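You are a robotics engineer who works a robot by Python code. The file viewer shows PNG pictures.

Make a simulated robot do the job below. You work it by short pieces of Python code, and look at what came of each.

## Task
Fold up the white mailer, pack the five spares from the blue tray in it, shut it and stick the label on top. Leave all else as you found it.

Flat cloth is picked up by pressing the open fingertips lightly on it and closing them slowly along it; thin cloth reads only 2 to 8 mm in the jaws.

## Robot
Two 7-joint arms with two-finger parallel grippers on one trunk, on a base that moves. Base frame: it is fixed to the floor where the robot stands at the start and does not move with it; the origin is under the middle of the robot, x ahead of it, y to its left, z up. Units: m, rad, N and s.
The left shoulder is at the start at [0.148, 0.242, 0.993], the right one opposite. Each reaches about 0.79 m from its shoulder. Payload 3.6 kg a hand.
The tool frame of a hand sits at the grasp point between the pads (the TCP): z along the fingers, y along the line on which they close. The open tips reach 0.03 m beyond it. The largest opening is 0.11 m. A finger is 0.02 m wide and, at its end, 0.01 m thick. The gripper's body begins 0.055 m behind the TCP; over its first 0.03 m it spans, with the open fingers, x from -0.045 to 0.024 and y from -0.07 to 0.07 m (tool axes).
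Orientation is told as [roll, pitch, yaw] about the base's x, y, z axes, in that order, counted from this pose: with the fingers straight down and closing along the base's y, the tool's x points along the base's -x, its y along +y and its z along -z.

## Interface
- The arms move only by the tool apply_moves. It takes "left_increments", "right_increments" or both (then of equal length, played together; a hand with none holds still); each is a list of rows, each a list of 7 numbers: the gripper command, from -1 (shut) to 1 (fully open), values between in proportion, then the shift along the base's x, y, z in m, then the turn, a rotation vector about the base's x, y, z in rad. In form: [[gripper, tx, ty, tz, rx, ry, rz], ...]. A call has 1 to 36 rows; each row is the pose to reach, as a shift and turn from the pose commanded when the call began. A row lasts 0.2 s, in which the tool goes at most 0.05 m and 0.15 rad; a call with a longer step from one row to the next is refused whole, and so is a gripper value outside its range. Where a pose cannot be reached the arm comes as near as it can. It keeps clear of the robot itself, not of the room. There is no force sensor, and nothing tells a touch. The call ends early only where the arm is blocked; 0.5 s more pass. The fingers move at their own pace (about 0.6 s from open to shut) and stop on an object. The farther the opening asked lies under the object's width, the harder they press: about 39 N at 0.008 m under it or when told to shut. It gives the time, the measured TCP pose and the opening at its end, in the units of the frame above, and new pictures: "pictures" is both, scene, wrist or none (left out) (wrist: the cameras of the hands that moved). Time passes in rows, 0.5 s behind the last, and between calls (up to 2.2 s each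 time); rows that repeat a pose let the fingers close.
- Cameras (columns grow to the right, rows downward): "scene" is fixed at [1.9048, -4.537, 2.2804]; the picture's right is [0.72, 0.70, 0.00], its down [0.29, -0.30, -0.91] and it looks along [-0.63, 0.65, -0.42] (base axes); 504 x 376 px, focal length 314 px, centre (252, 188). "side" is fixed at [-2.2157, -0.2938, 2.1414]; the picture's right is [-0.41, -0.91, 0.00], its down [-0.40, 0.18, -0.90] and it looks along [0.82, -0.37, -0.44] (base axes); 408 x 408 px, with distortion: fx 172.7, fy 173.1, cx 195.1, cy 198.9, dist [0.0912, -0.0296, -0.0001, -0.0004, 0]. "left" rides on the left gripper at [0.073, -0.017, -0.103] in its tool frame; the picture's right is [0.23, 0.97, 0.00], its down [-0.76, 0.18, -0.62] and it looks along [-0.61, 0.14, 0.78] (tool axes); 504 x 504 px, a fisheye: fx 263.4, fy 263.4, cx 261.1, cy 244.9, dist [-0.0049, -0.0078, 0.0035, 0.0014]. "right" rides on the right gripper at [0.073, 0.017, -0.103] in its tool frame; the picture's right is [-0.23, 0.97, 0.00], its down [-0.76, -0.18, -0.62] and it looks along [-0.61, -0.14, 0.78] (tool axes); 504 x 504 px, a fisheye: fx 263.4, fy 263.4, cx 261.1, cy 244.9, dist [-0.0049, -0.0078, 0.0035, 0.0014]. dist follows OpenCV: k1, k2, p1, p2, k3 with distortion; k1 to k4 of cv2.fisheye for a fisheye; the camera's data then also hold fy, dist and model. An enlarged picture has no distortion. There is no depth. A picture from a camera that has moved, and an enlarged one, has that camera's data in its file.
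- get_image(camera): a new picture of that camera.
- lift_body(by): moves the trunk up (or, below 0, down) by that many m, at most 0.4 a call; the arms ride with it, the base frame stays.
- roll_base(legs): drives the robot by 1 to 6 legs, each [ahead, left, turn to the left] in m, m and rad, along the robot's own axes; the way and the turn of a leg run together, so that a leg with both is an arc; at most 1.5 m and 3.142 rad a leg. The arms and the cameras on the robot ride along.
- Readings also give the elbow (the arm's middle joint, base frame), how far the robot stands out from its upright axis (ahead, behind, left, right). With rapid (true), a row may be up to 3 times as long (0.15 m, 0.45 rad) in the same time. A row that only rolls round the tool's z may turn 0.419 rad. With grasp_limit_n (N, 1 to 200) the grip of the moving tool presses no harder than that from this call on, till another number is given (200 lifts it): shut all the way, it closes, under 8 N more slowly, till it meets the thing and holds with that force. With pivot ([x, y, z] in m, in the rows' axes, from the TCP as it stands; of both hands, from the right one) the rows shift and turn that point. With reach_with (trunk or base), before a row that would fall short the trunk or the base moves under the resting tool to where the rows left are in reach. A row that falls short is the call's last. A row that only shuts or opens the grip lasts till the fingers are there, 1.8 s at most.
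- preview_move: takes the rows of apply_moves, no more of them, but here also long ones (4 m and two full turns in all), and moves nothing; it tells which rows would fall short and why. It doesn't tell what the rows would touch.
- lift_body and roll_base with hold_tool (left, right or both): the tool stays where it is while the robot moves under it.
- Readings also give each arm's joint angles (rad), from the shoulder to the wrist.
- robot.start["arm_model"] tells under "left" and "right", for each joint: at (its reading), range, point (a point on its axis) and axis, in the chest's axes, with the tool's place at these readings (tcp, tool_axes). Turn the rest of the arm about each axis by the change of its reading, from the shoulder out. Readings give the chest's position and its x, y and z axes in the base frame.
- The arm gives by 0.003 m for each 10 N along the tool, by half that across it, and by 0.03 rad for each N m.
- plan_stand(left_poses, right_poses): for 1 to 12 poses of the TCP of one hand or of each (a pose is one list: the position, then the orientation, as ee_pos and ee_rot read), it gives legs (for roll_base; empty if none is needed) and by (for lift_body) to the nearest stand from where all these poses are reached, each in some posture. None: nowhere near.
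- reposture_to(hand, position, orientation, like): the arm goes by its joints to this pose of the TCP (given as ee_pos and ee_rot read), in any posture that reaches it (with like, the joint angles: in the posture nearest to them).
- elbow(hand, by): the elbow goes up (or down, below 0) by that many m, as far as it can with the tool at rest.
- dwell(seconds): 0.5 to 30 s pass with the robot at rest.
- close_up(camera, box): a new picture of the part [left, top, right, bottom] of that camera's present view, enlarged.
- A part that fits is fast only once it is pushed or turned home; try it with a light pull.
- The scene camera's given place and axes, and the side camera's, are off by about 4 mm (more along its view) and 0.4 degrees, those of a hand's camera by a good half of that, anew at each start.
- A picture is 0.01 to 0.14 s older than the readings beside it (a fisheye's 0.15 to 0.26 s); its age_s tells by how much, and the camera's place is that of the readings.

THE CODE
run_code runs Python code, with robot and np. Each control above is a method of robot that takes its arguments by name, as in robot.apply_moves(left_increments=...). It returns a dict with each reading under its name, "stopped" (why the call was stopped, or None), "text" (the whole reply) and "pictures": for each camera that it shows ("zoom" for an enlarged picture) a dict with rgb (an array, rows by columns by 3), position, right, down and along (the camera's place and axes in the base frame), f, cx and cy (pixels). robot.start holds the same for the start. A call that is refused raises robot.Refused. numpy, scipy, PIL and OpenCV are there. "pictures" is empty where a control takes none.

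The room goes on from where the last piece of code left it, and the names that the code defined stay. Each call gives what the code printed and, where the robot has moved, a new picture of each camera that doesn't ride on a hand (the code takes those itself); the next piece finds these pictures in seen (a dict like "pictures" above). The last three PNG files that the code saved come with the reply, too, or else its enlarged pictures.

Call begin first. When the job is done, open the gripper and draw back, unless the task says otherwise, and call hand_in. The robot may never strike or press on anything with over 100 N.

Request:
begin()

```text
The code runs in /workdir/runs/start0.
t: 0.0
left_ee_pos: [0.3996, 0.1042, 0.9926]
left_ee_rot: [-0.001, 0.0, 0.0]
left_width: 0.1101
left_joint angles: [2.637, 0.59, -1.621, 2.129, 2.85, -1.894, 2.128]
left_elbow: [0.3576, 0.3905, 1.1675]
right_ee_pos: [0.3843, -0.2143, 0.8909]
right_ee_rot: [-0.002, 0.0, 0.001]
right_width: 0.11
right_joint angles: [2.161, 1.03, -1.421, 2.473, 2.616, -2.084, 2.178]
right_elbow: [0.3265, -0.4924, 1.0387]
trunk travel left (down, up): [-0.114, 0.649]
robot x, y, heading: [-0.0019, 0.0025, 0.003]
stands out: [0.457, 0.27, 0.452, 0.559]
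chest position: [0.1307, -0.0015, 0.9998]
chest axes: [[0.9327, 0.0, -0.3606], [0.0, 1.0, 0.0001], [0.3606, -0.0001, 0.9327]]
at 0 s; pictures: scene, side
```

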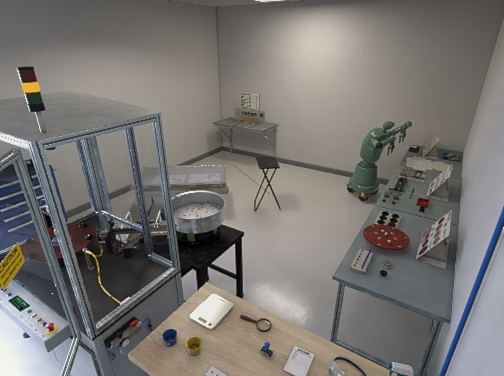

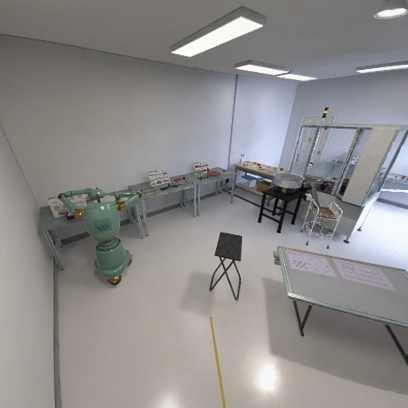

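```python
from PIL import Image
import cv2, json
print(robot.start.keys())
print(robot.start['text'] if 'text' in robot.start else '')
print(robot.start['arm_model'])
for c in ['left','right']:
    r=robot.get_image(camera=c)
    p=r['pictures'][c]
    print({k:v for k,v in p.items() if k!='rgb'})
    Image.fromarray(p['rgb']).resize((1008,1008),Image.LANCZOS).save(c+'.png')
r=robot.close_up(camera='scene',box=[370,115,480,225])
Image.fromarray(r['pictures']['zoom']['rgb']).save('z.png')
print(r['text'])
```

```text
dict_keys(['stopped', 'text', 't', 'left_ee_pos', 'left_ee_rot', 'left_width', 'left_joint angles', 'left_elbow', 'right_ee_pos', 'right_ee_rot', 'right_width', 'right_joint angles', 'right_elbow', 'trunk travel left (down, up)', 'robot x, y, heading', 'stands out', 'chest position', 'chest axes', 'pictures', 'arm_model'])
t: 0.0
left_ee_pos: [0.3996, 0.1042, 0.9926]
left_ee_rot: [-0.001, 0.0, 0.0]
left_width: 0.1101
left_joint angles: [2.637, 0.59, -1.621, 2.129, 2.85, -1.894, 2.128]
left_elbow: [0.3576, 0.3905, 1.1675]
right_ee_pos: [0.3843, -0.2143, 0.8909]
right_ee_rot: [-0.002, 0.0, 0.001]
right_width: 0.11
right_joint angles: [2.161, 1.03, -1.421, 2.473, 2.616, -2.084, 2.178]
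right_elbow: [0.3265, -0.4924, 1.0387]
trunk travel left (down, up): [-0.114, 0.649]
robot x, y, heading: [-0.0019, 0.0025, 0.003]
stands out: [0.457, 0.27, 0.452, 0.559]
chest position: [0.1307, -0.0015, 0.9998]
chest axes: [[0.9327, 0.0, -0.3606], [0.0, 1.0, 0.0001], [0.3606, -0.0001, 0.9327]]
{'left': {'at': [2.63702, 0.59062, -1.62124, 2.12965, 2.8496, -1.89368, 2.12721], 'range': [[-1.15192, 2.96706], [-0.40143, 2.56563], [-2.56563, 2.56563], [0.03491, 2.51327], [-2.86234, 2.86234], [-2.86234, 2.86234], [-3.00197, 3.00197]], 'point': [[0.0192, 0.1737, 0.0001], [0.0192, 0.2418, 0.0001], [0.0568, 0.2939, 0.0681], [0.1535, 0.3913, 0.2405], [0.1731, 0.3003, 0.2662], [0.1834, 0.1047, 0.2676], [0.2032, 0.1047, 0.2162]], 'axis': [[0.0, -1.0, 0.0001], [-0.8757, 0.0, 0.4829], [-0.4011, -0.5569, -0.7273], [0.861, 0.0419, -0.5069], [-0.0525, 0.9986, -0.0067], [-0.8664, 0.4566, 0.2021], [-0.3599, -0.0004, 0.933]], 'slides': [False, False, False, False, False, False, False], 'tcp': [0.2518, 0.1048, 0.0903], 'tool_axes': [[-0.933, -0.0007, -0.3599], [-0.0008, 1.0, 0.0002], [0.3599, 0.0004, -0.933]]}, 'right': {'at': [2.16142, 1.03044, -1.42157, 2.47348, 2.61677, -2.08375, 2.17817], 'range': [[-1.15192, 2.96706], [-0.40143, 2.56563], [-2.56563, 2.56563], [0.03491, 2.51327], [-2.86234, 2.86234], [-2.86234, 2.86234], [-3.00197, 3.00197]], 'point': [[0.0192, -0.1736, 0.0001], [0.0192, -0.2416, 0.0001], [0.0592, -0.3219, 0.0269], [0.1706, -0.4944, 0.107], [0.1971, -0.4071, 0.1391], [0.2068, -0.2136, 0.1673], [0.2267, -0.2136, 0.1161]], 'axis': [[0.0, -1.0, 0.0001], [0.5574, -0.0001, -0.8302], [0.4271, -0.8575, 0.2868], [-0.6571, -0.0765, 0.7499], [0.0496, 0.9883, 0.1442], [0.8436, 0.4944, -0.2098], [0.3619, -0.0013, -0.9322]], 'slides': [False, False, False, False, False, False, False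], 'tcp': [0.2756, -0.2138, -0.0098], 'tool_axes': [[-0.9322, -0.0012, -0.3618], [-0.0007, 1.0, -0.0016], [0.3619, -0.0013, -0.9322]]}}
{'position': array([0.3258, 0.0882, 1.0952]), 'right': array([-2.269e-01,  9.739e-01,  3.000e-04]), 'down': array([0.7626, 0.1775, 0.6221]), 'along': array([ 0.6058,  0.1413, -0.783 ]), 'f': 263.4, 'cx': 261.1, 'cy': 244.9, 'fy': 263.4, 'dist': array([-0.0049, -0.0078,  0.0035,  0.0014]), 'model': 'fisheye', 'age_s': 0.243}
{'position': array([ 0.3131, -0.1975,  0.9943]), 'right': array([ 2.250e-01,  9.743e-01, -9.000e-04]), 'down': array([ 0.7624, -0.1754,  0.6229]), 'along': array([ 0.6068, -0.1408, -0.7823]), 'f': 263.4, 'cx': 261.1, 'cy': 244.9, 'fy': 263.4, 'dist': array([-0.0049, -0.0078,  0.0035,  0.0014]), 'model': 'fisheye', 'age_s': 0.246}
3.42 times; it has an f, cx and cy of its own
at 0 s; pictures: left.png, right.png, z.png
```

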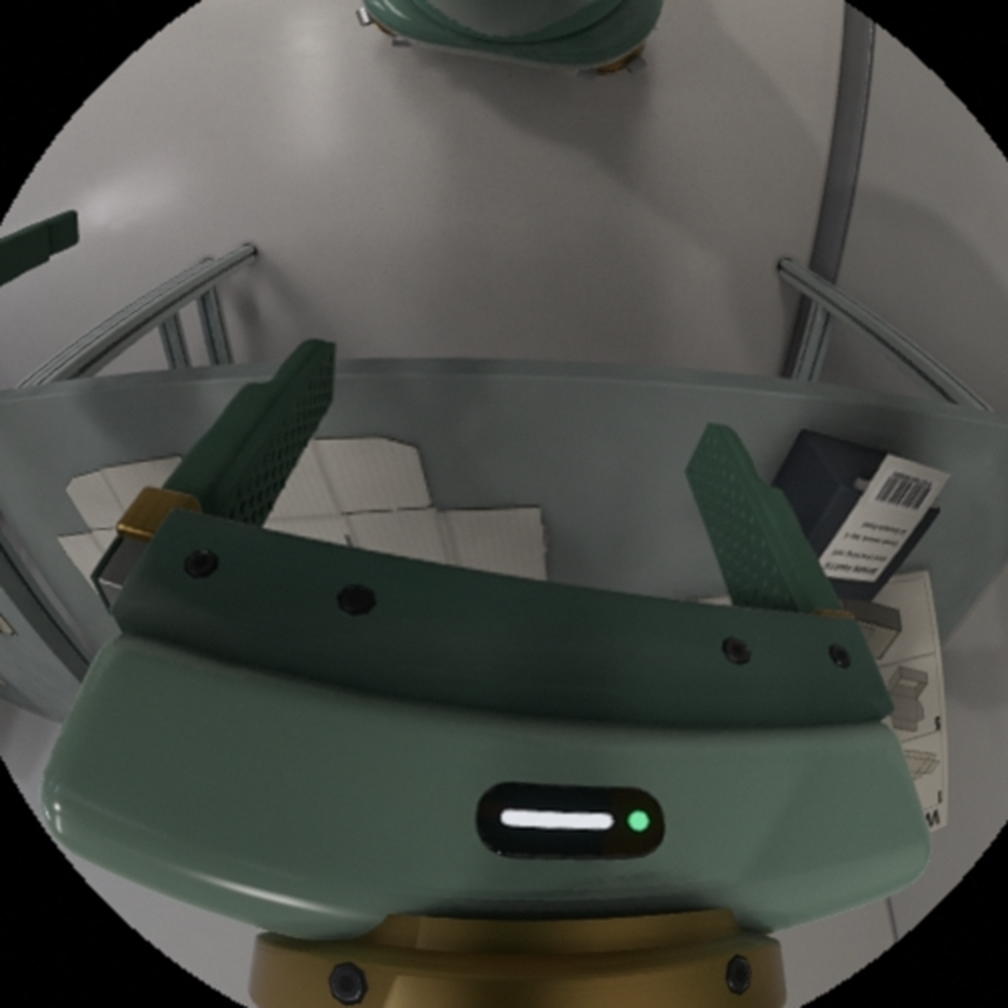

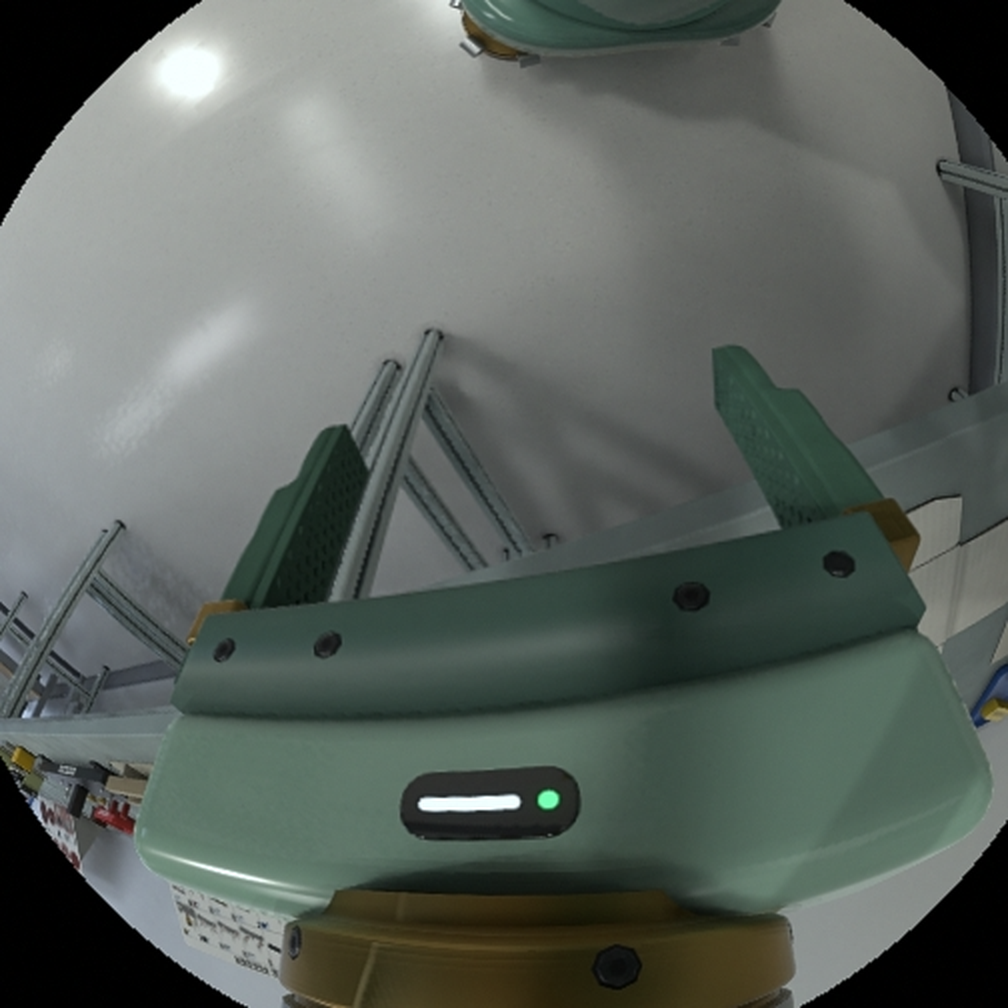

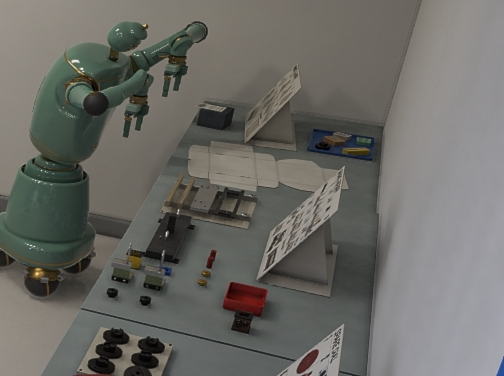

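```python
from scipy.spatial.transform import Rotation as R, Slerp
def zoom(cam,box,name='z.png',scale=2):
    r=robot.close_up(camera=cam,box=box)
    p=r['pictures']['zoom']
    im=Image.fromarray(p['rgb']); im=im.resize((int(im.width*scale),int(im.height*scale)),Image.LANCZOS); im.save(name)
    return p
z1=zoom('scene',[405,130,465,190],'z1.png')
z2=zoom('side',[30,170,120,260],'z2.png')
print({k:v for k,v in z1.items() if k!='rgb'}, z1['rgb'].shape)
print({k:v for k,v in z2.items() if k!='rgb'}, z2['rgb'].shape)
```

```text
{'position': array([ 1.9048, -4.537 ,  2.2804]), 'right': array([0.7182, 0.6958, 0.    ]), 'down': array([ 0.2917, -0.3011, -0.9079]), 'along': array([-0.6317,  0.6521, -0.4193]), 'f': 1965.1, 'cx': -894.8, 'cy': 363.5, 'age_s': 0.09} (376, 504, 3)
{'position': array([-2.2157, -0.2938,  2.1414]), 'right': array([-0.4128, -0.9108,  0.    ]), 'down': array([-0.4018,  0.1821, -0.8975]), 'along': array([ 0.8174, -0.3705, -0.4411]), 'f': 802.9, 'cx': 737.6, 'cy': 131.5, 'age_s': 0.063} (408, 408, 3)
at 0 s; pictures: z1.png, z2.png
```

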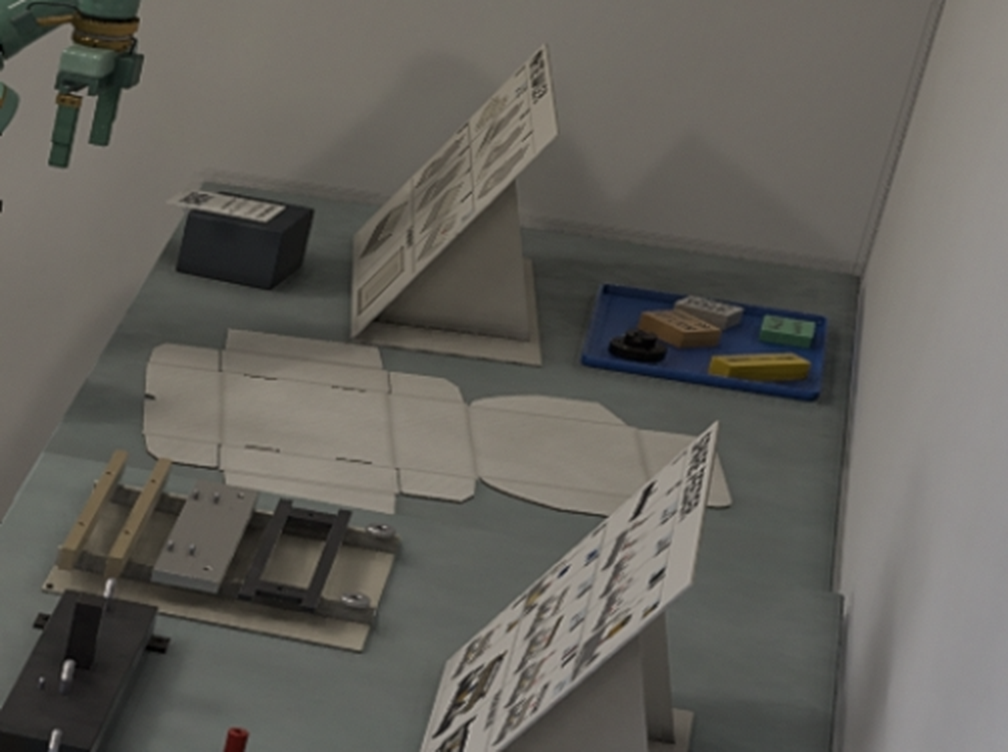

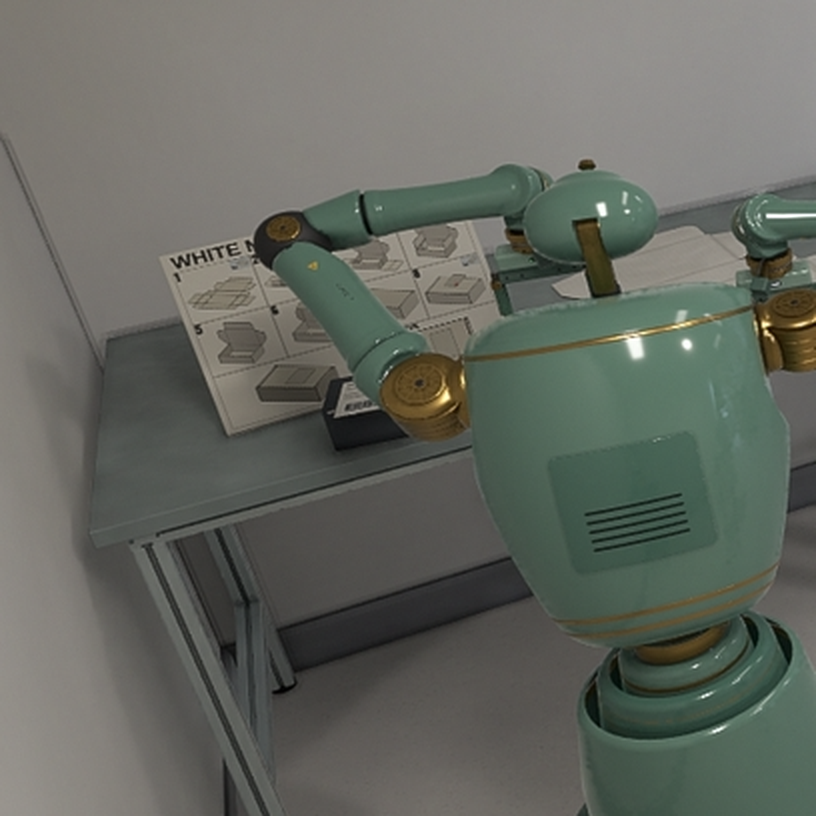

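```python
lib = r'''
import numpy as np, cv2
from PIL import Image, ImageDraw
from scipy.spatial.transform import Rotation as R, Slerp
np.set_printoptions(precision=4,suppress=True,linewidth=160)
R0=R.from_matrix(np.diag([-1.,1,-1]))
def rpy2R(rpy): return R.from_euler('xyz',rpy)*R0
def R2rpy(r): return (r*R0.inv()).as_euler('xyz')
def A(*a): return np.array(a,float)
def unit(v):
    v=np.array(v,float); return v/np.linalg.norm(v)
def frame(z,y):
    z=unit(z); y=np.array(y,float); y=unit(y-z*(y@z)); x=np.cross(y,z)
    return R.from_matrix(np.c_[x,y,z])
def proj(p,P):
    P=np.atleast_2d(np.array(P,float)); d=P-p['position']
    x=d@p['right']; y=d@p['down']; z=d@p['along']
    fy=p.get('fy',p['f'])
    if p.get('model')=='fisheye':
        r=np.hypot(x,y)+1e-12; th=np.arctan2(r,z); k=p['dist']
        td=th*(1+k[0]*th**2+k[1]*th**4+k[2]*th**6+k[3]*th**8)
        return np.c_[p['cx']+p['f']*td*x/r,p['cy']+fy*td*y/r]
    z=np.where(z<1e-6,1e-6,z)
    x=x/z;y=y/z
    if p.get('dist') is not None:
        k=p['dist']; r2=x*x+y*y; s=1+k[0]*r2+k[1]*r2**2+k[4]*r2**3
        x,y=x*s+2*k[2]*x*y+k[3]*(r2+2*x*x), y*s+k[2]*(r2+2*y*y)+2*k[3]*x*y
    return np.c_[p['cx']+p['f']*x,p['cy']+fy*y]
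def ray(p,u,v):
    fy=p.get('fy',p['f'])
    x=(u-p['cx'])/p['f']; y=(v-p['cy'])/fy
    if p.get('model')=='fisheye':
        td=np.hypot(x,y)+1e-12; th=td; k=p['dist']
        for i in range(20): th=td/(1+k[0]*th**2+k[1]*th**4+k[2]*th**6+k[3]*th**8)
        d=np.sin(th)*(x/td*p['right']+y/td*p['down'])+np.cos(th)*p['along']
    else:
        if p.get('dist') is not None:
            q=cv2.undistortPoints(np.array([[[x,y]]]),np.eye(3),np.array(p['dist']))[0,0]; x,y=q
        d=x*p['right']+y*p['down']+p['along']
    return unit(d)
def onplane(p,u,v,z,n=(0,0,1)):
    d=ray(p,u,v); n=np.array(n,float); return p['position']+d*(z-p['position']@n)/(d@n)
def tri(*obs):
    M=np.zeros((3,3)); b=np.zeros(3); L=[]
    for p,u,v in obs:
        d=ray(p,u,v); Q=np.eye(3)-np.outer(d,d); M+=Q; b+=Q@p['position']; L.append((Q,p['position']))
    X=np.linalg.solve(M,b)
    return X,[round(float(np.linalg.norm(Q@(X-c))),4) for Q,c in L]
def ortho(p,z,xr,yr,res=0.0005,grid=0.02,name=None):
    # picture up = +x, picture left = +y
    xs=np.arange(xr[1],xr[0],-res); ys=np.arange(yr[1],yr[0],-res)
    X,Y=np.meshgrid(xs,ys,indexing='ij')
    uv=proj(p,np.c_[X.ravel(),Y.ravel(),np.full(X.size,z)]).astype(np.float32)
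    im=cv2.remap(p['rgb'],uv[:,0].reshape(X.shape),uv[:,1].reshape(X.shape),cv2.INTER_CUBIC)
    im=Image.fromarray(im)
    if grid:
        d=ImageDraw.Draw(im,'RGBA')
        for x in np.arange(np.ceil(xr[0]/grid)*grid,xr[1],grid):
            v=(xr[1]-x)/res; d.line([(0,v),(im.width,v)],fill=(255,255,0,45)); d.text((2,v-11),'%.2f'%x,fill=(255,255,0,255))
        for y in np.arange(np.ceil(yr[0]/grid)*grid,yr[1],grid):
            u=(yr[1]-y)/res; d.line([(u,0),(u,im.height)],fill=(255,255,0,45)); d.text((u+2,2),'%.2f'%y,fill=(0,255,255,255))
    if name: im.save(name)
    return im
def save(p,name,scale=2,pts=None,lines=None,gain=1.0):
    rgb=p['rgb']
    if gain!=1: rgb=np.clip(rgb.astype(float)*gain,0,255).astype(np.uint8)
    im=Image.fromarray(rgb); im=im.resize((int(im.width*scale),int(im.height*scale)),Image.LANCZOS)
    d=ImageDraw.Draw(im)
    if pts is not None:
        for i,q in enumerate(proj(p,pts)):
            u,v=(q+0.5)*scale-0.5; d.ellipse([u-3,v-3,u+3,v+3],outline=(255,0,0)); d.text((u+4,v),str(i),fill=(255,0,0))
    if lines is not None:
        for a,b in lines:
            q=(proj(p,np.linspace(a,b,12))+0.5)*scale-0.5; d.line([tuple(t) for t in q],fill=(255,0,0))
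    im.save(name)
'''
open('lib.py','w').write(lib); exec(lib)
pl=robot.get_image(camera='left')['pictures']['left']
def h(u): return (u+0.5)/2-0.5
# label outer corner, mailer corner
print(tri((pl,h(950),h(473)),(z1,h(188),h(192))))
print(tri((pl,h(888),h(454)),(z1,h(166),h(203))))
print(tri((pl,h(542),h(507)),(z1,h(229),h(330))))
print(tri((pl,h(805),h(429)),(z1,h(178),h(270))))
```

```text
(array([0.4247, 0.4262, 0.8681]), [0.0069, 0.0069])
(array([0.4259, 0.3474, 0.8726]), [0.0068, 0.0068])
(array([0.5779, 0.1635, 0.7951]), [0.0065, 0.0065])
(array([0.459 , 0.3337, 0.8001]), [0.0068, 0.0068])
at 0 s; pictures: none, as the robot has not moved
```

```python
lib2 = r'''
CMD={}
LAST={}
def sync(r,hands=('left','right'),grip=False):
    for s in hands:
        g=CMD[s]['g'] if (s in CMD and not grip) else r[s+'_width']/0.055-1
        CMD[s]={'p':np.array(r[s+'_ee_pos'],float),'R':rpy2R(r[s+'_ee_rot']),'g':float(np.clip(g,-1,1))}
def W(w): return float(np.clip(w/0.055-1,-1,1))
def note(r):
    for k,v in r.items():
        if k not in('pictures',): LAST[k]=v
def meas(s): return np.array(LAST[s+'_ee_pos']),rpy2R(LAST[s+'_ee_rot'])
def rep(hands=('left','right')):
    for s in hands:
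        p,r=meas(s)
        print(s,'p',p,'rpy',np.degrees(LAST[s+'_ee_rot']).round(1),'w',LAST[s+'_width'],'err mm',((p-CMD[s]['p'])*1000).round(1),'deg',np.degrees((r*CMD[s]['R'].inv()).as_rotvec()).round(1),'q',np.round(LAST[s+'_joint angles'],2),'elb',np.round(LAST[s+'_elbow'],2))
def _seg(a,b,n):
    sl=Slerp([0,1],R.concatenate([a['R'],b['R']]))
    return [{'p':a['p']+(b['p']-a['p'])*(i/n),'R':sl(i/n),'g':b['g'] if b.get('gj') else a['g']+(b['g']-a['g'])*(i/n)} for i in range(1,n+1)]
def _full(prev,w):
    if w is None: return dict(prev,gj=False)
    o={'p':np.array(w.get('p',prev['p']),float)+np.array(w.get('d',(0,0,0)),float),'R':w.get('R',prev['R']),'g':w.get('g',prev['g']),'gj':w.get('gj',False)}
    if 'w' in w: o['g']=W(w['w'])
    return o
def plan(L=None,Rr=None,v=0.03,wv=0.12,start=None):
    ways={}
    if L is not None: ways['left']=L if isinstance(L,list) else [L]
    if Rr is not None: ways['right']=Rr if isinstance(Rr,list) else [Rr]
    n=max(len(w) for w in ways.values())
    cur={s:(start or CMD)[s] for s in ways}; out={s:[] for s in ways}
    for i in range(n):
        nxt={s:_full(cur[s],ways[s][i] if i<len(ways[s]) else None) for s in ways}
        k=1
        for s in ways:
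            w=(ways[s][i] if i<len(ways[s]) else None) or {}
            k=max(k,int(np.ceil(np.linalg.norm(nxt[s]['p']-cur[s]['p'])/w.get('v',v)-1e-9)),int(np.ceil((nxt[s]['R']*cur[s]['R'].inv()).magnitude()/wv-1e-9)),w.get('n',1))
        for s in ways: out[s]+=_seg(cur[s],nxt[s],k)
        cur=nxt
    return out
def rows(seq,c): return [[float(np.clip(q['g'],-1,1))]+[float(t) for t in (q['p']-c['p'])]+[float(t) for t in (q['R']*c['R'].inv()).as_rotvec()] for q in seq]
def play(out,quiet=False,**kw):
    n=len(next(iter(out.values()))); r=None
    for i in range(0,n,36):
        args={s+'_increments':rows(out[s][i:i+36],CMD[s]) for s in out}
        r=robot.apply_moves(pictures='none',**args,**kw); note(r)
        if r['stopped']:
            print('STOPPED:',r['stopped']); print(r['text'])
            for s in out: CMD[s]['g']=out[s][min(i+35,n-1)]['g'] if False else CMD[s]['g']
            sync(r,list(out)); break
        for s in out:
            q=out[s][min(i+35,n-1)]; CMD[s]={'p':q['p'].copy(),'R':q['R'],'g':q['g']}
        ex=[l for l in r['text'].split('\n') if not any(l.startswith(k) for k in ('t:','left_','right_','trunk tr','robot x','stands','chest'))]
        if ex and not quiet: print('TXT:',ex)
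    if not quiet: rep(list(out))
    return r
def go(L=None,Rr=None,v=0.03,wv=0.12,quiet=False,**kw):
    return play(plan(L,Rr,v,wv),quiet=quiet,**kw)
def prev(L=None,Rr=None):
    ways={}
    if L is not None: ways['left']=L if isinstance(L,list) else [L]
    if Rr is not None: ways['right']=Rr if isinstance(Rr,list) else [Rr]
    args={}; n=max(len(w) for w in ways.values())
    for s,ws in ways.items():
        cur=CMD[s]; seq=[]
        for i in range(n):
            cur=_full(cur,ws[i] if i<len(ws) else None); seq.append(cur)
        args[s+'_increments']=rows(seq,CMD[s])
    r=robot.preview_move(**args); print(r['text']); return r
def img(c):
    r=robot.get_image(camera=c); return r['pictures'][c]
def zoom(cam,box,name=None,scale=2,**kw):
    p=robot.close_up(camera=cam,box=[float(b) for b in box])['pictures']['zoom']
    if name: save(p,name,scale,**kw)
    return p
def zoomat(cam,P,half,name=None,scale=2,base=None,**kw):
    p=base or img(cam); u,v=proj(p,P)[0]; H,Wd=p['rgb'].shape[:2]
    hx=half; hy=half*H/Wd
    u=np.clip(u,hx,Wd-hx); v=np.clip(v,hy,H-hy)
    return zoom(cam,[u-hx,v-hy,u+hx,v+hy],name,scale,**kw)
def D(*a): return rpy2R(np.radians(a))
'''
open('lib2.py','w').write(lib2); exec(lib2)
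note(robot.start); sync(robot.start,grip=True)
prev(L={'p':[0.45,0.30,1.10],'R':D(0,-55,0)})
```

```text
every row is in reach
at 0 s; pictures: scene, side
```

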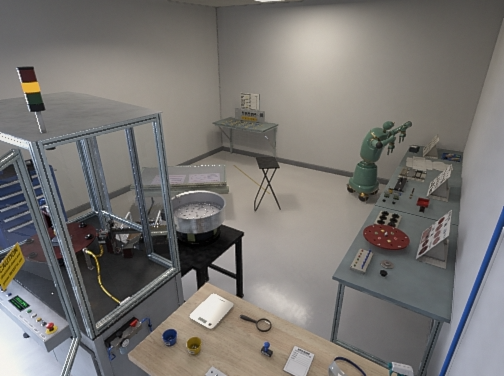

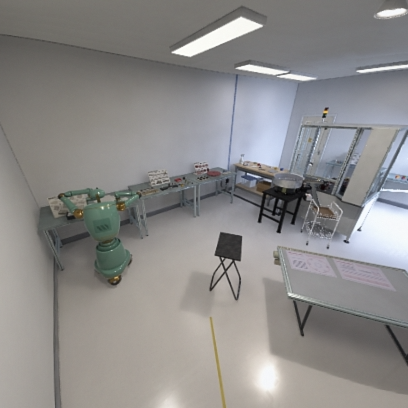

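```python
go(L={'p':[0.50,0.33,1.15],'R':D(0,-45,0)})
pl1=img('left'); save(pl1,'a.png',2,gain=1.2)
```

```text
TXT: ["left joints allow a turn about the tool's z of: [5.061, -1.396]"]
left p [0.4996 0.3329 1.1505] rpy [ -0.1 -44.8   0.2] w 0.1101 err mm [-0.4  2.9  0.5] deg [-0.   0.2  0.1] q [ 2.67  1.18 -1.32  1.99  2.41 -2.2   1.59] elb [0.25 0.52 1.09]
at 3 s; pictures: scene, side, a.png
```

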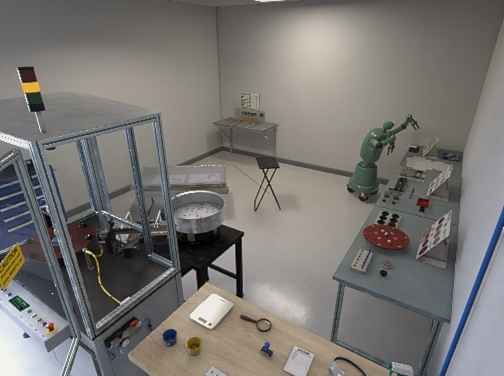

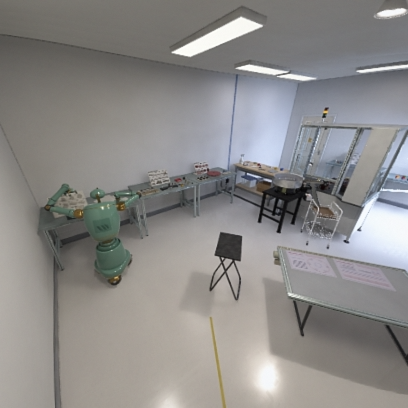

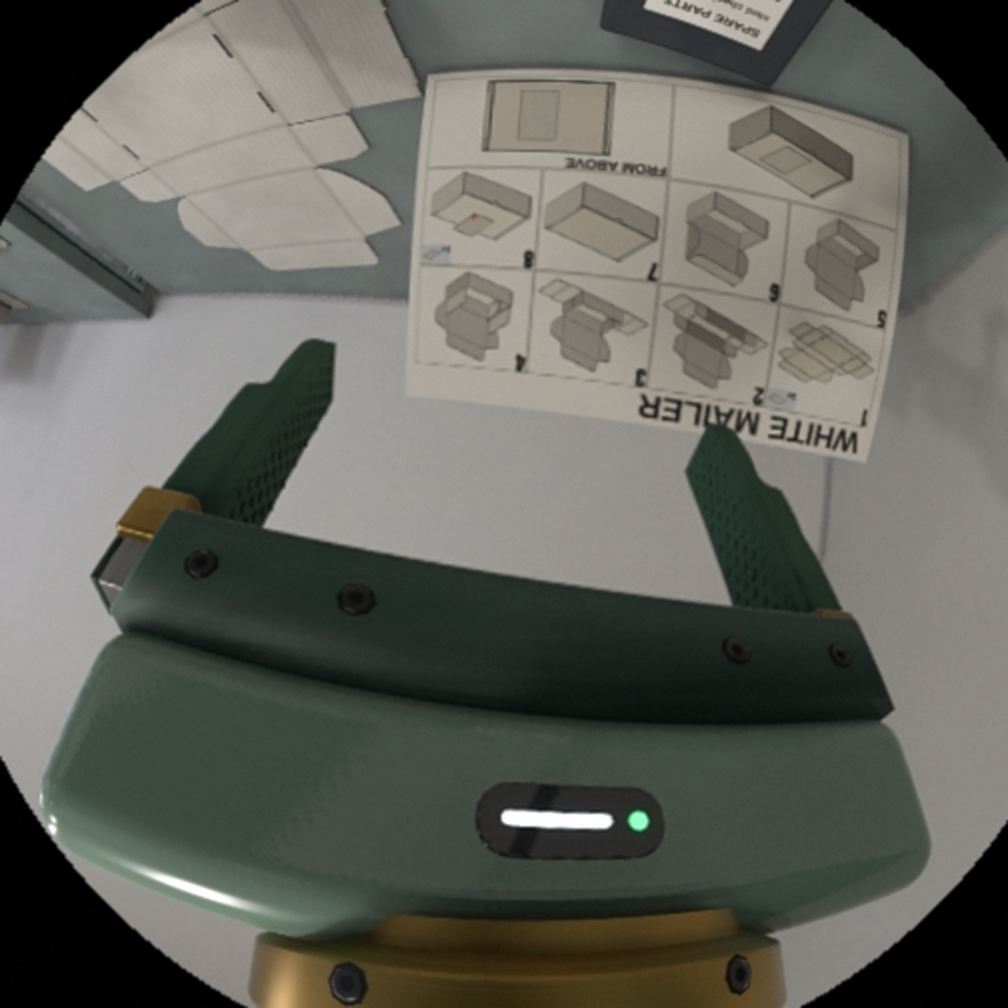

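```python
def zr(cam,box,name,scale=2,gain=1.3):
    p=zoom(cam,box); 
    im=Image.fromarray(np.clip(p['rgb'].astype(float)*gain,0,255).astype(np.uint8)).rotate(180)
    im.resize((int(im.width*scale),int(im.height*scale)),Image.LANCZOS).save(name); return p
zr('left',[320,90,450,220],'a.png')
zr('left',[200,75,330,205],'b.png')
zr('left',[200,10,460,270],'c.png');
```

```text
at 3 s; pictures: a.png, b.png, c.png
```

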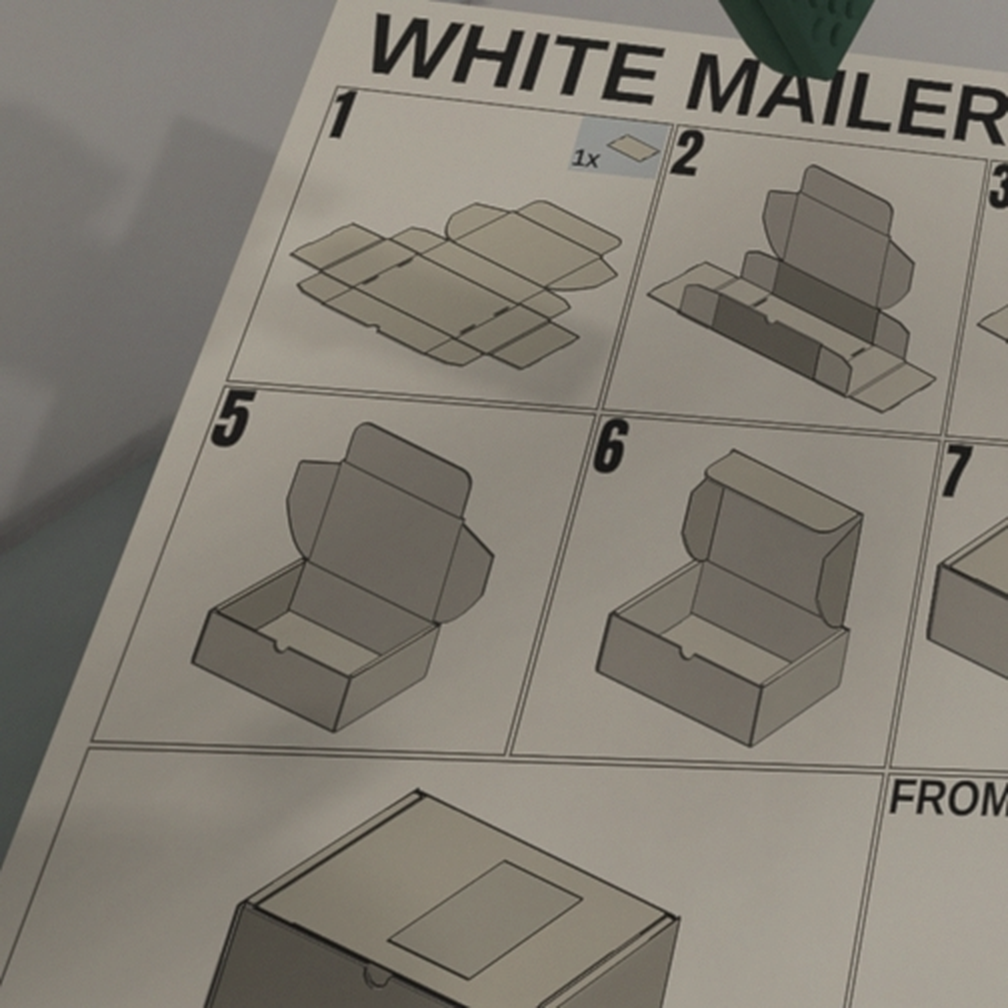

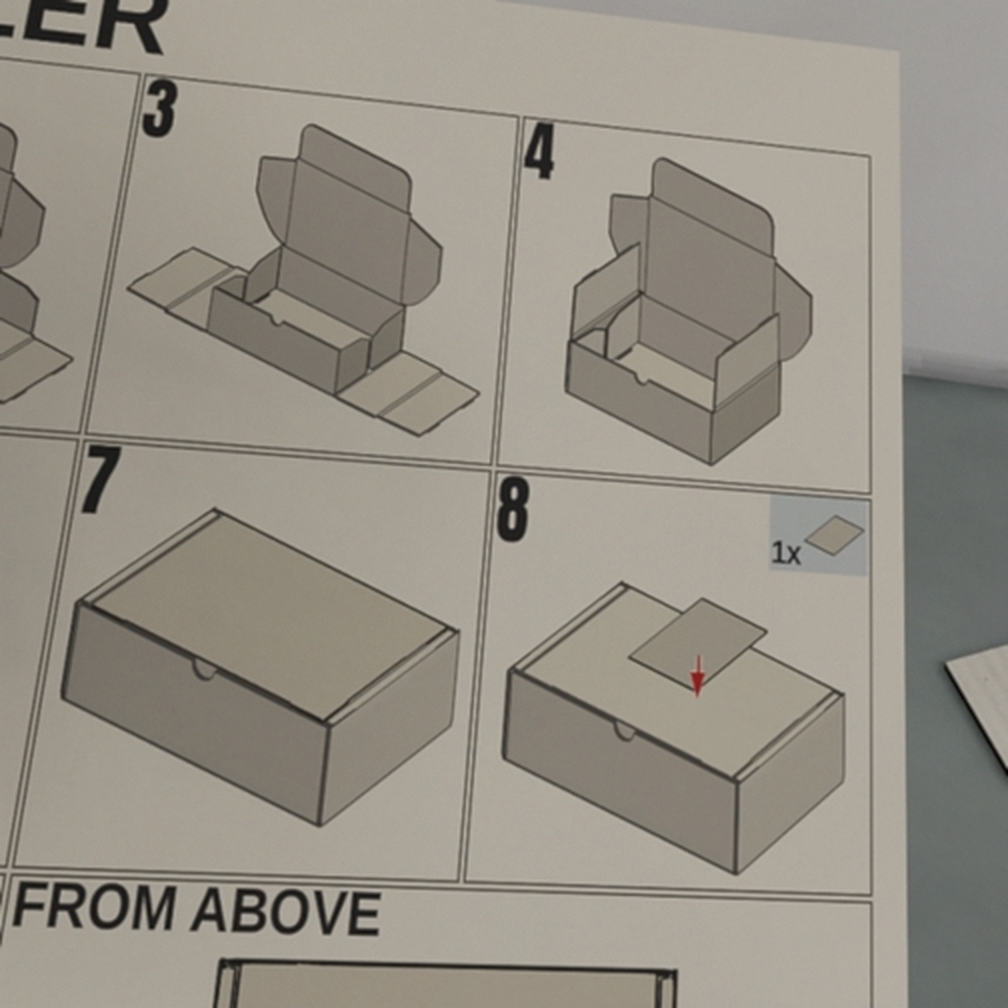

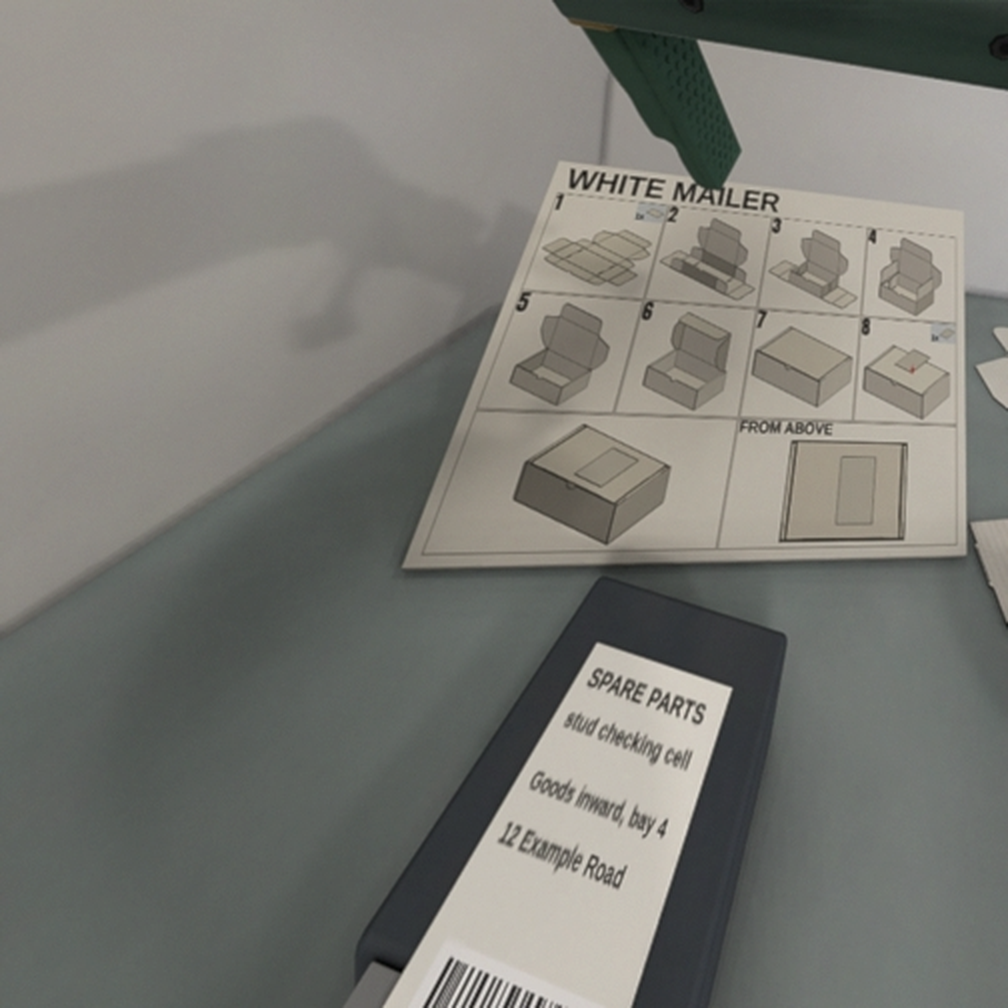

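```python
zr('left',[225,25,345,100+45],'c.png')
go(L=[{'p':[0.58,0.10,1.15],'R':D(0,-12,0)}],Rr={'p':[0.42,-0.30,1.05]})
pl2=img('left'); save(pl2,'a.png',2,gain=1.2)
ortho(pl2,0.79,(0.42,1.2),(-0.3,0.45),res=0.0008,grid=0.05,name='b.png');
```

```text
TXT: ['right hand out of reach, approached as far as the arm can: row 6 (row 6: joint 1, 5 at its end (1 is at the shoulder); short by 0.021 m and 0.0 rad)', "left joints allow a turn about the tool's z of: [5.236, -1.396]", "right joints allow a turn about the tool's z of: [1.222, -4.712]"]
left p [0.5516 0.1767 1.1499] rpy [  0.4 -23.    0.1] w 0.1101 err mm [-28.4  76.7  -0.1] deg [  0.4 -11.    0.2] q [ 2.71  0.6  -1.53  1.54  2.71 -2.3   1.83] elb [0.35 0.39 1.18]
right p [ 0.4029 -0.2608  0.9778] rpy [-0.1  0.   0.1] w 0.11 err mm [-17.1  39.2 -72.2] deg [0. 0. 0.] q [ 2.95  1.08 -2.04  2.26  2.87 -2.02  1.77] elb [ 0.25 -0.5   1.13]
at 4 s; pictures: scene, side, c.png, a.png, b.png
```

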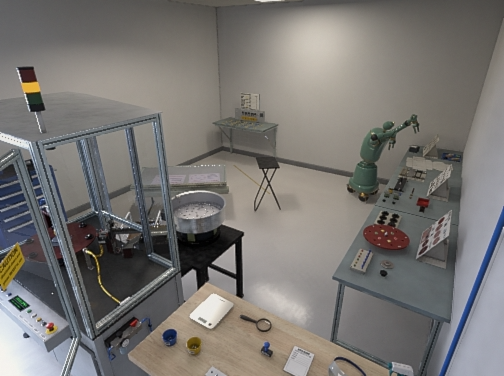

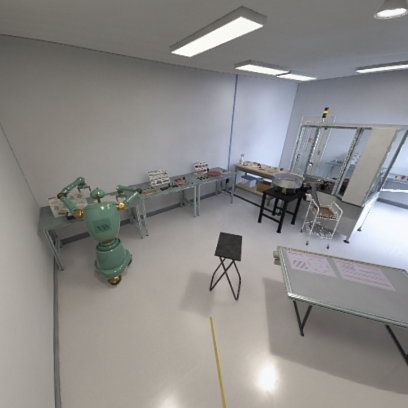

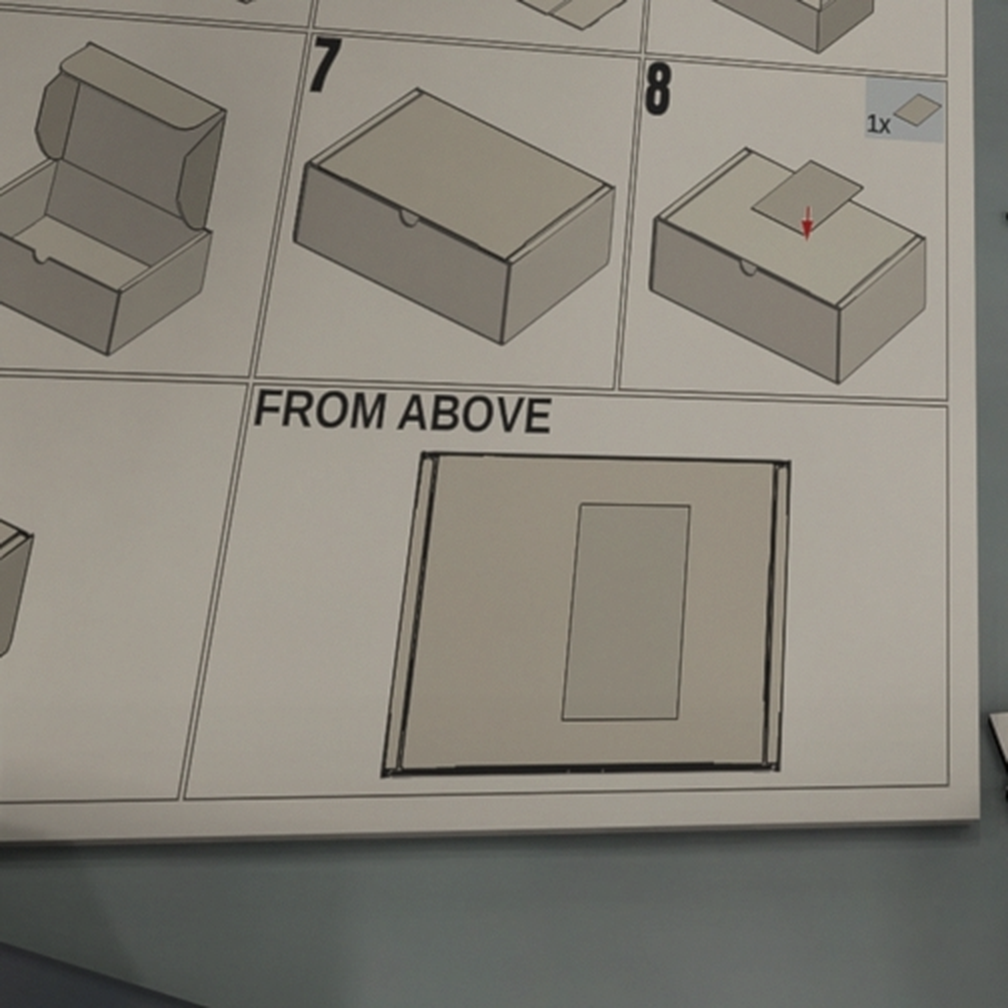

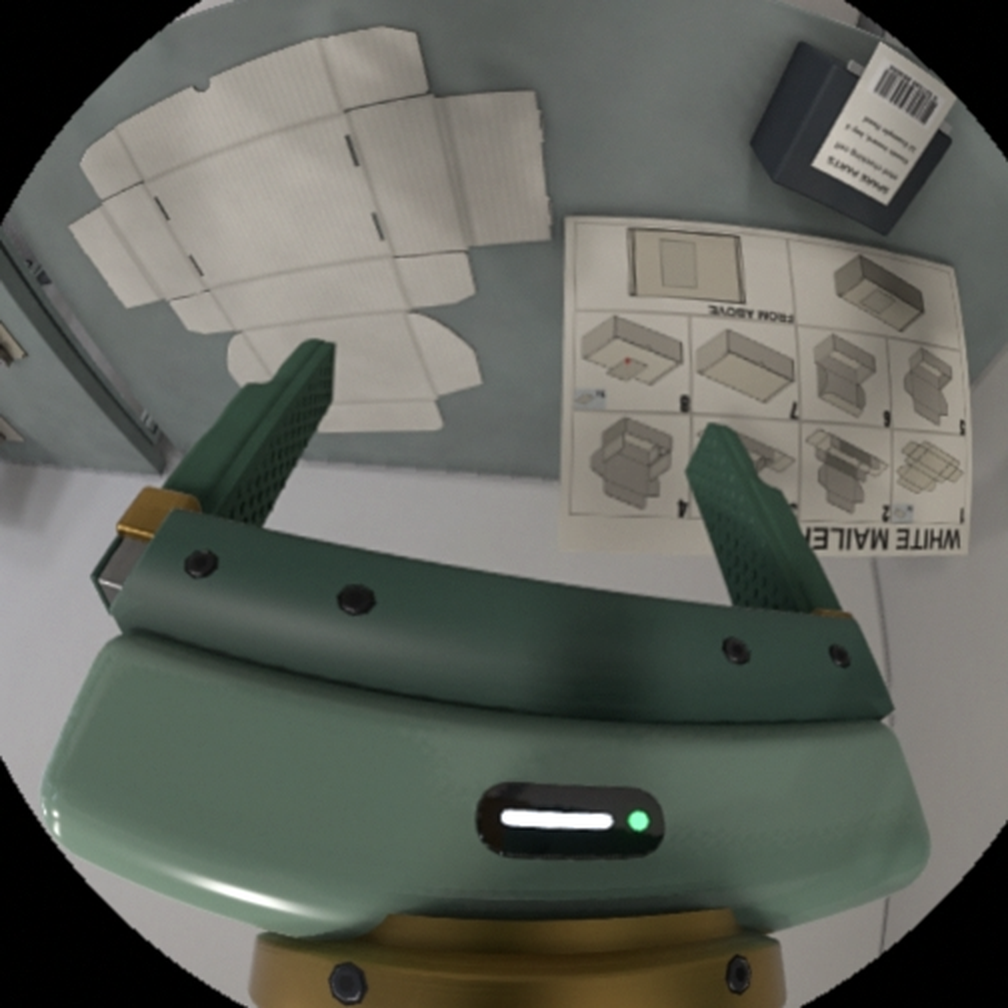

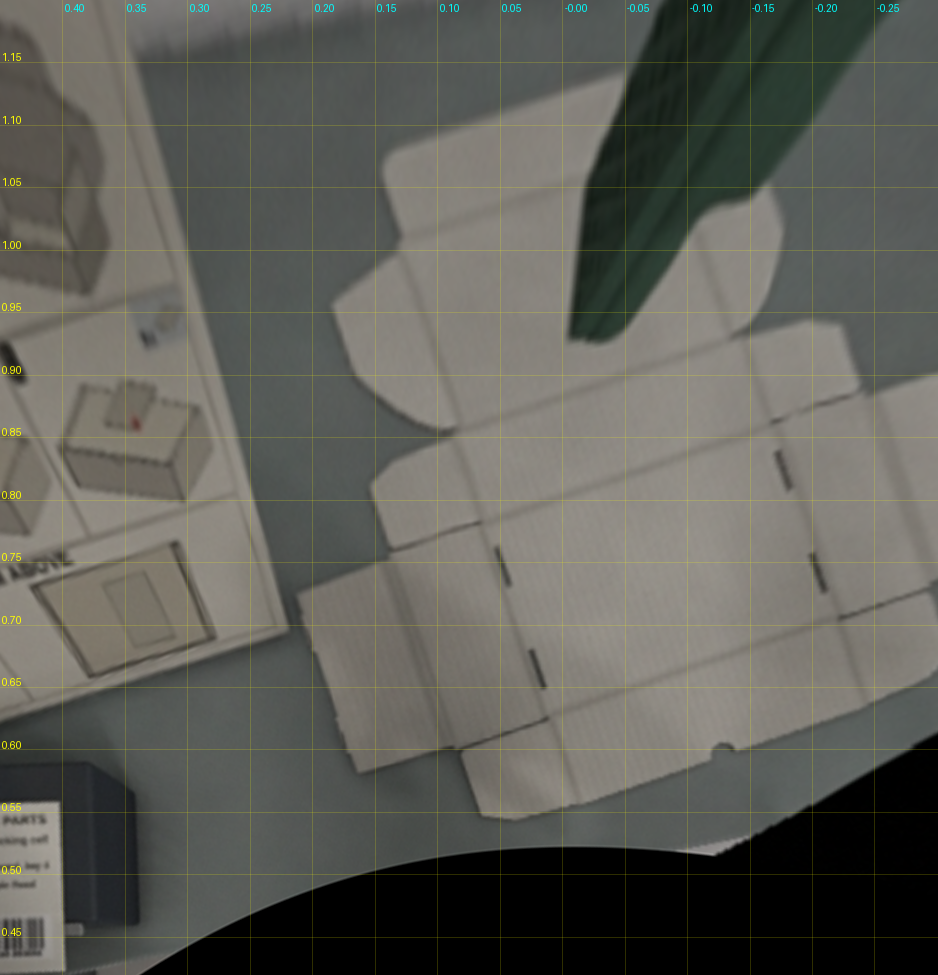

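```python
lib2=lib2.replace("""        if r['stopped']:
""","""        if r['stopped'] or 'out of reach' in r['text'] or 'short by' in r['text']:
""").replace("""            print('STOPPED:',r['stopped']); print(r['text'])
""","""            print('STOPPED:',r['stopped'],[l for l in r['text'].split('\\n') if not any(l.startswith(k) for k in ('t:','left_','right_','trunk tr','robot x','stands','chest'))]); r['bad']=True
""").replace("""if not any(l.startswith(k) for k in ('t:','left_','right_','trunk tr','robot x','stands','chest'))]
        if ex""","""if not any(l.startswith(k) for k in ('t:','left_','right_','trunk tr','robot x','stands','chest','left joints allow','right joints allow'))]
        if ex""").replace("CMD={}\nLAST={}","CMD=globals().get('CMD',{})\nLAST=globals().get('LAST',{})")
open('lib2.py','w').write(lib2); exec(lib2)
sync(LAST)
r=robot.lift_body(by=0.12); note(r); sync(r); print(r['text'])
go(L=[{'p':[0.60,0.0,1.15],'R':D(0,-5,18)}])
pl3=img('left'); save(pl3,'a.png',2,gain=1.2)
ortho(pl3,0.79,(0.42,1.2),(-0.5,0.3),res=0.0008,grid=0.05,name='b.png');
```

```text
t: 6.5
left_ee_pos: [0.554, 0.1781, 1.2683]
left_ee_rot: [0.0, -0.403, 0.006]
left_width: 0.1101
left_joint angles: [2.615, 0.501, -1.758, 1.337, 2.623, -2.072, 1.524]
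left_elbow: [0.292, 0.3663, 1.3238]
right_ee_pos: [0.4059, -0.2621, 1.0981]
right_ee_rot: [-0.001, -0.002, 0.0]
right_width: 0.11
right_joint angles: [2.653, 1.005, -1.993, 2.091, 2.779, -2.018, 1.679]
right_elbow: [0.2293, -0.4914, 1.2508]
trunk travel left (down, up): [-0.234, 0.529]
robot x, y, heading: [-0.0018, 0.0025, 0.003]
stands out: [0.574, 0.27, 0.439, 0.563]
chest position: [0.0784, 0.0008, 1.1182]
chest axes: [[0.9764, 0.0, -0.2162], [0.0, 1.0, 0.0], [0.2162, 0.0, 0.9764]]
left p [ 0.5989 -0.0002  1.1522] rpy [ 0.  -4.9 17.4] w 0.1101 err mm [-1.1 -0.2  2.2] deg [-0.   0.1 -0.6] q [ 2.23 -0.15 -1.62  0.59  2.7  -2.31  1.91] elb [0.37 0.16 1.25]
at 9 s; pictures: scene, side, a.png, b.png
```

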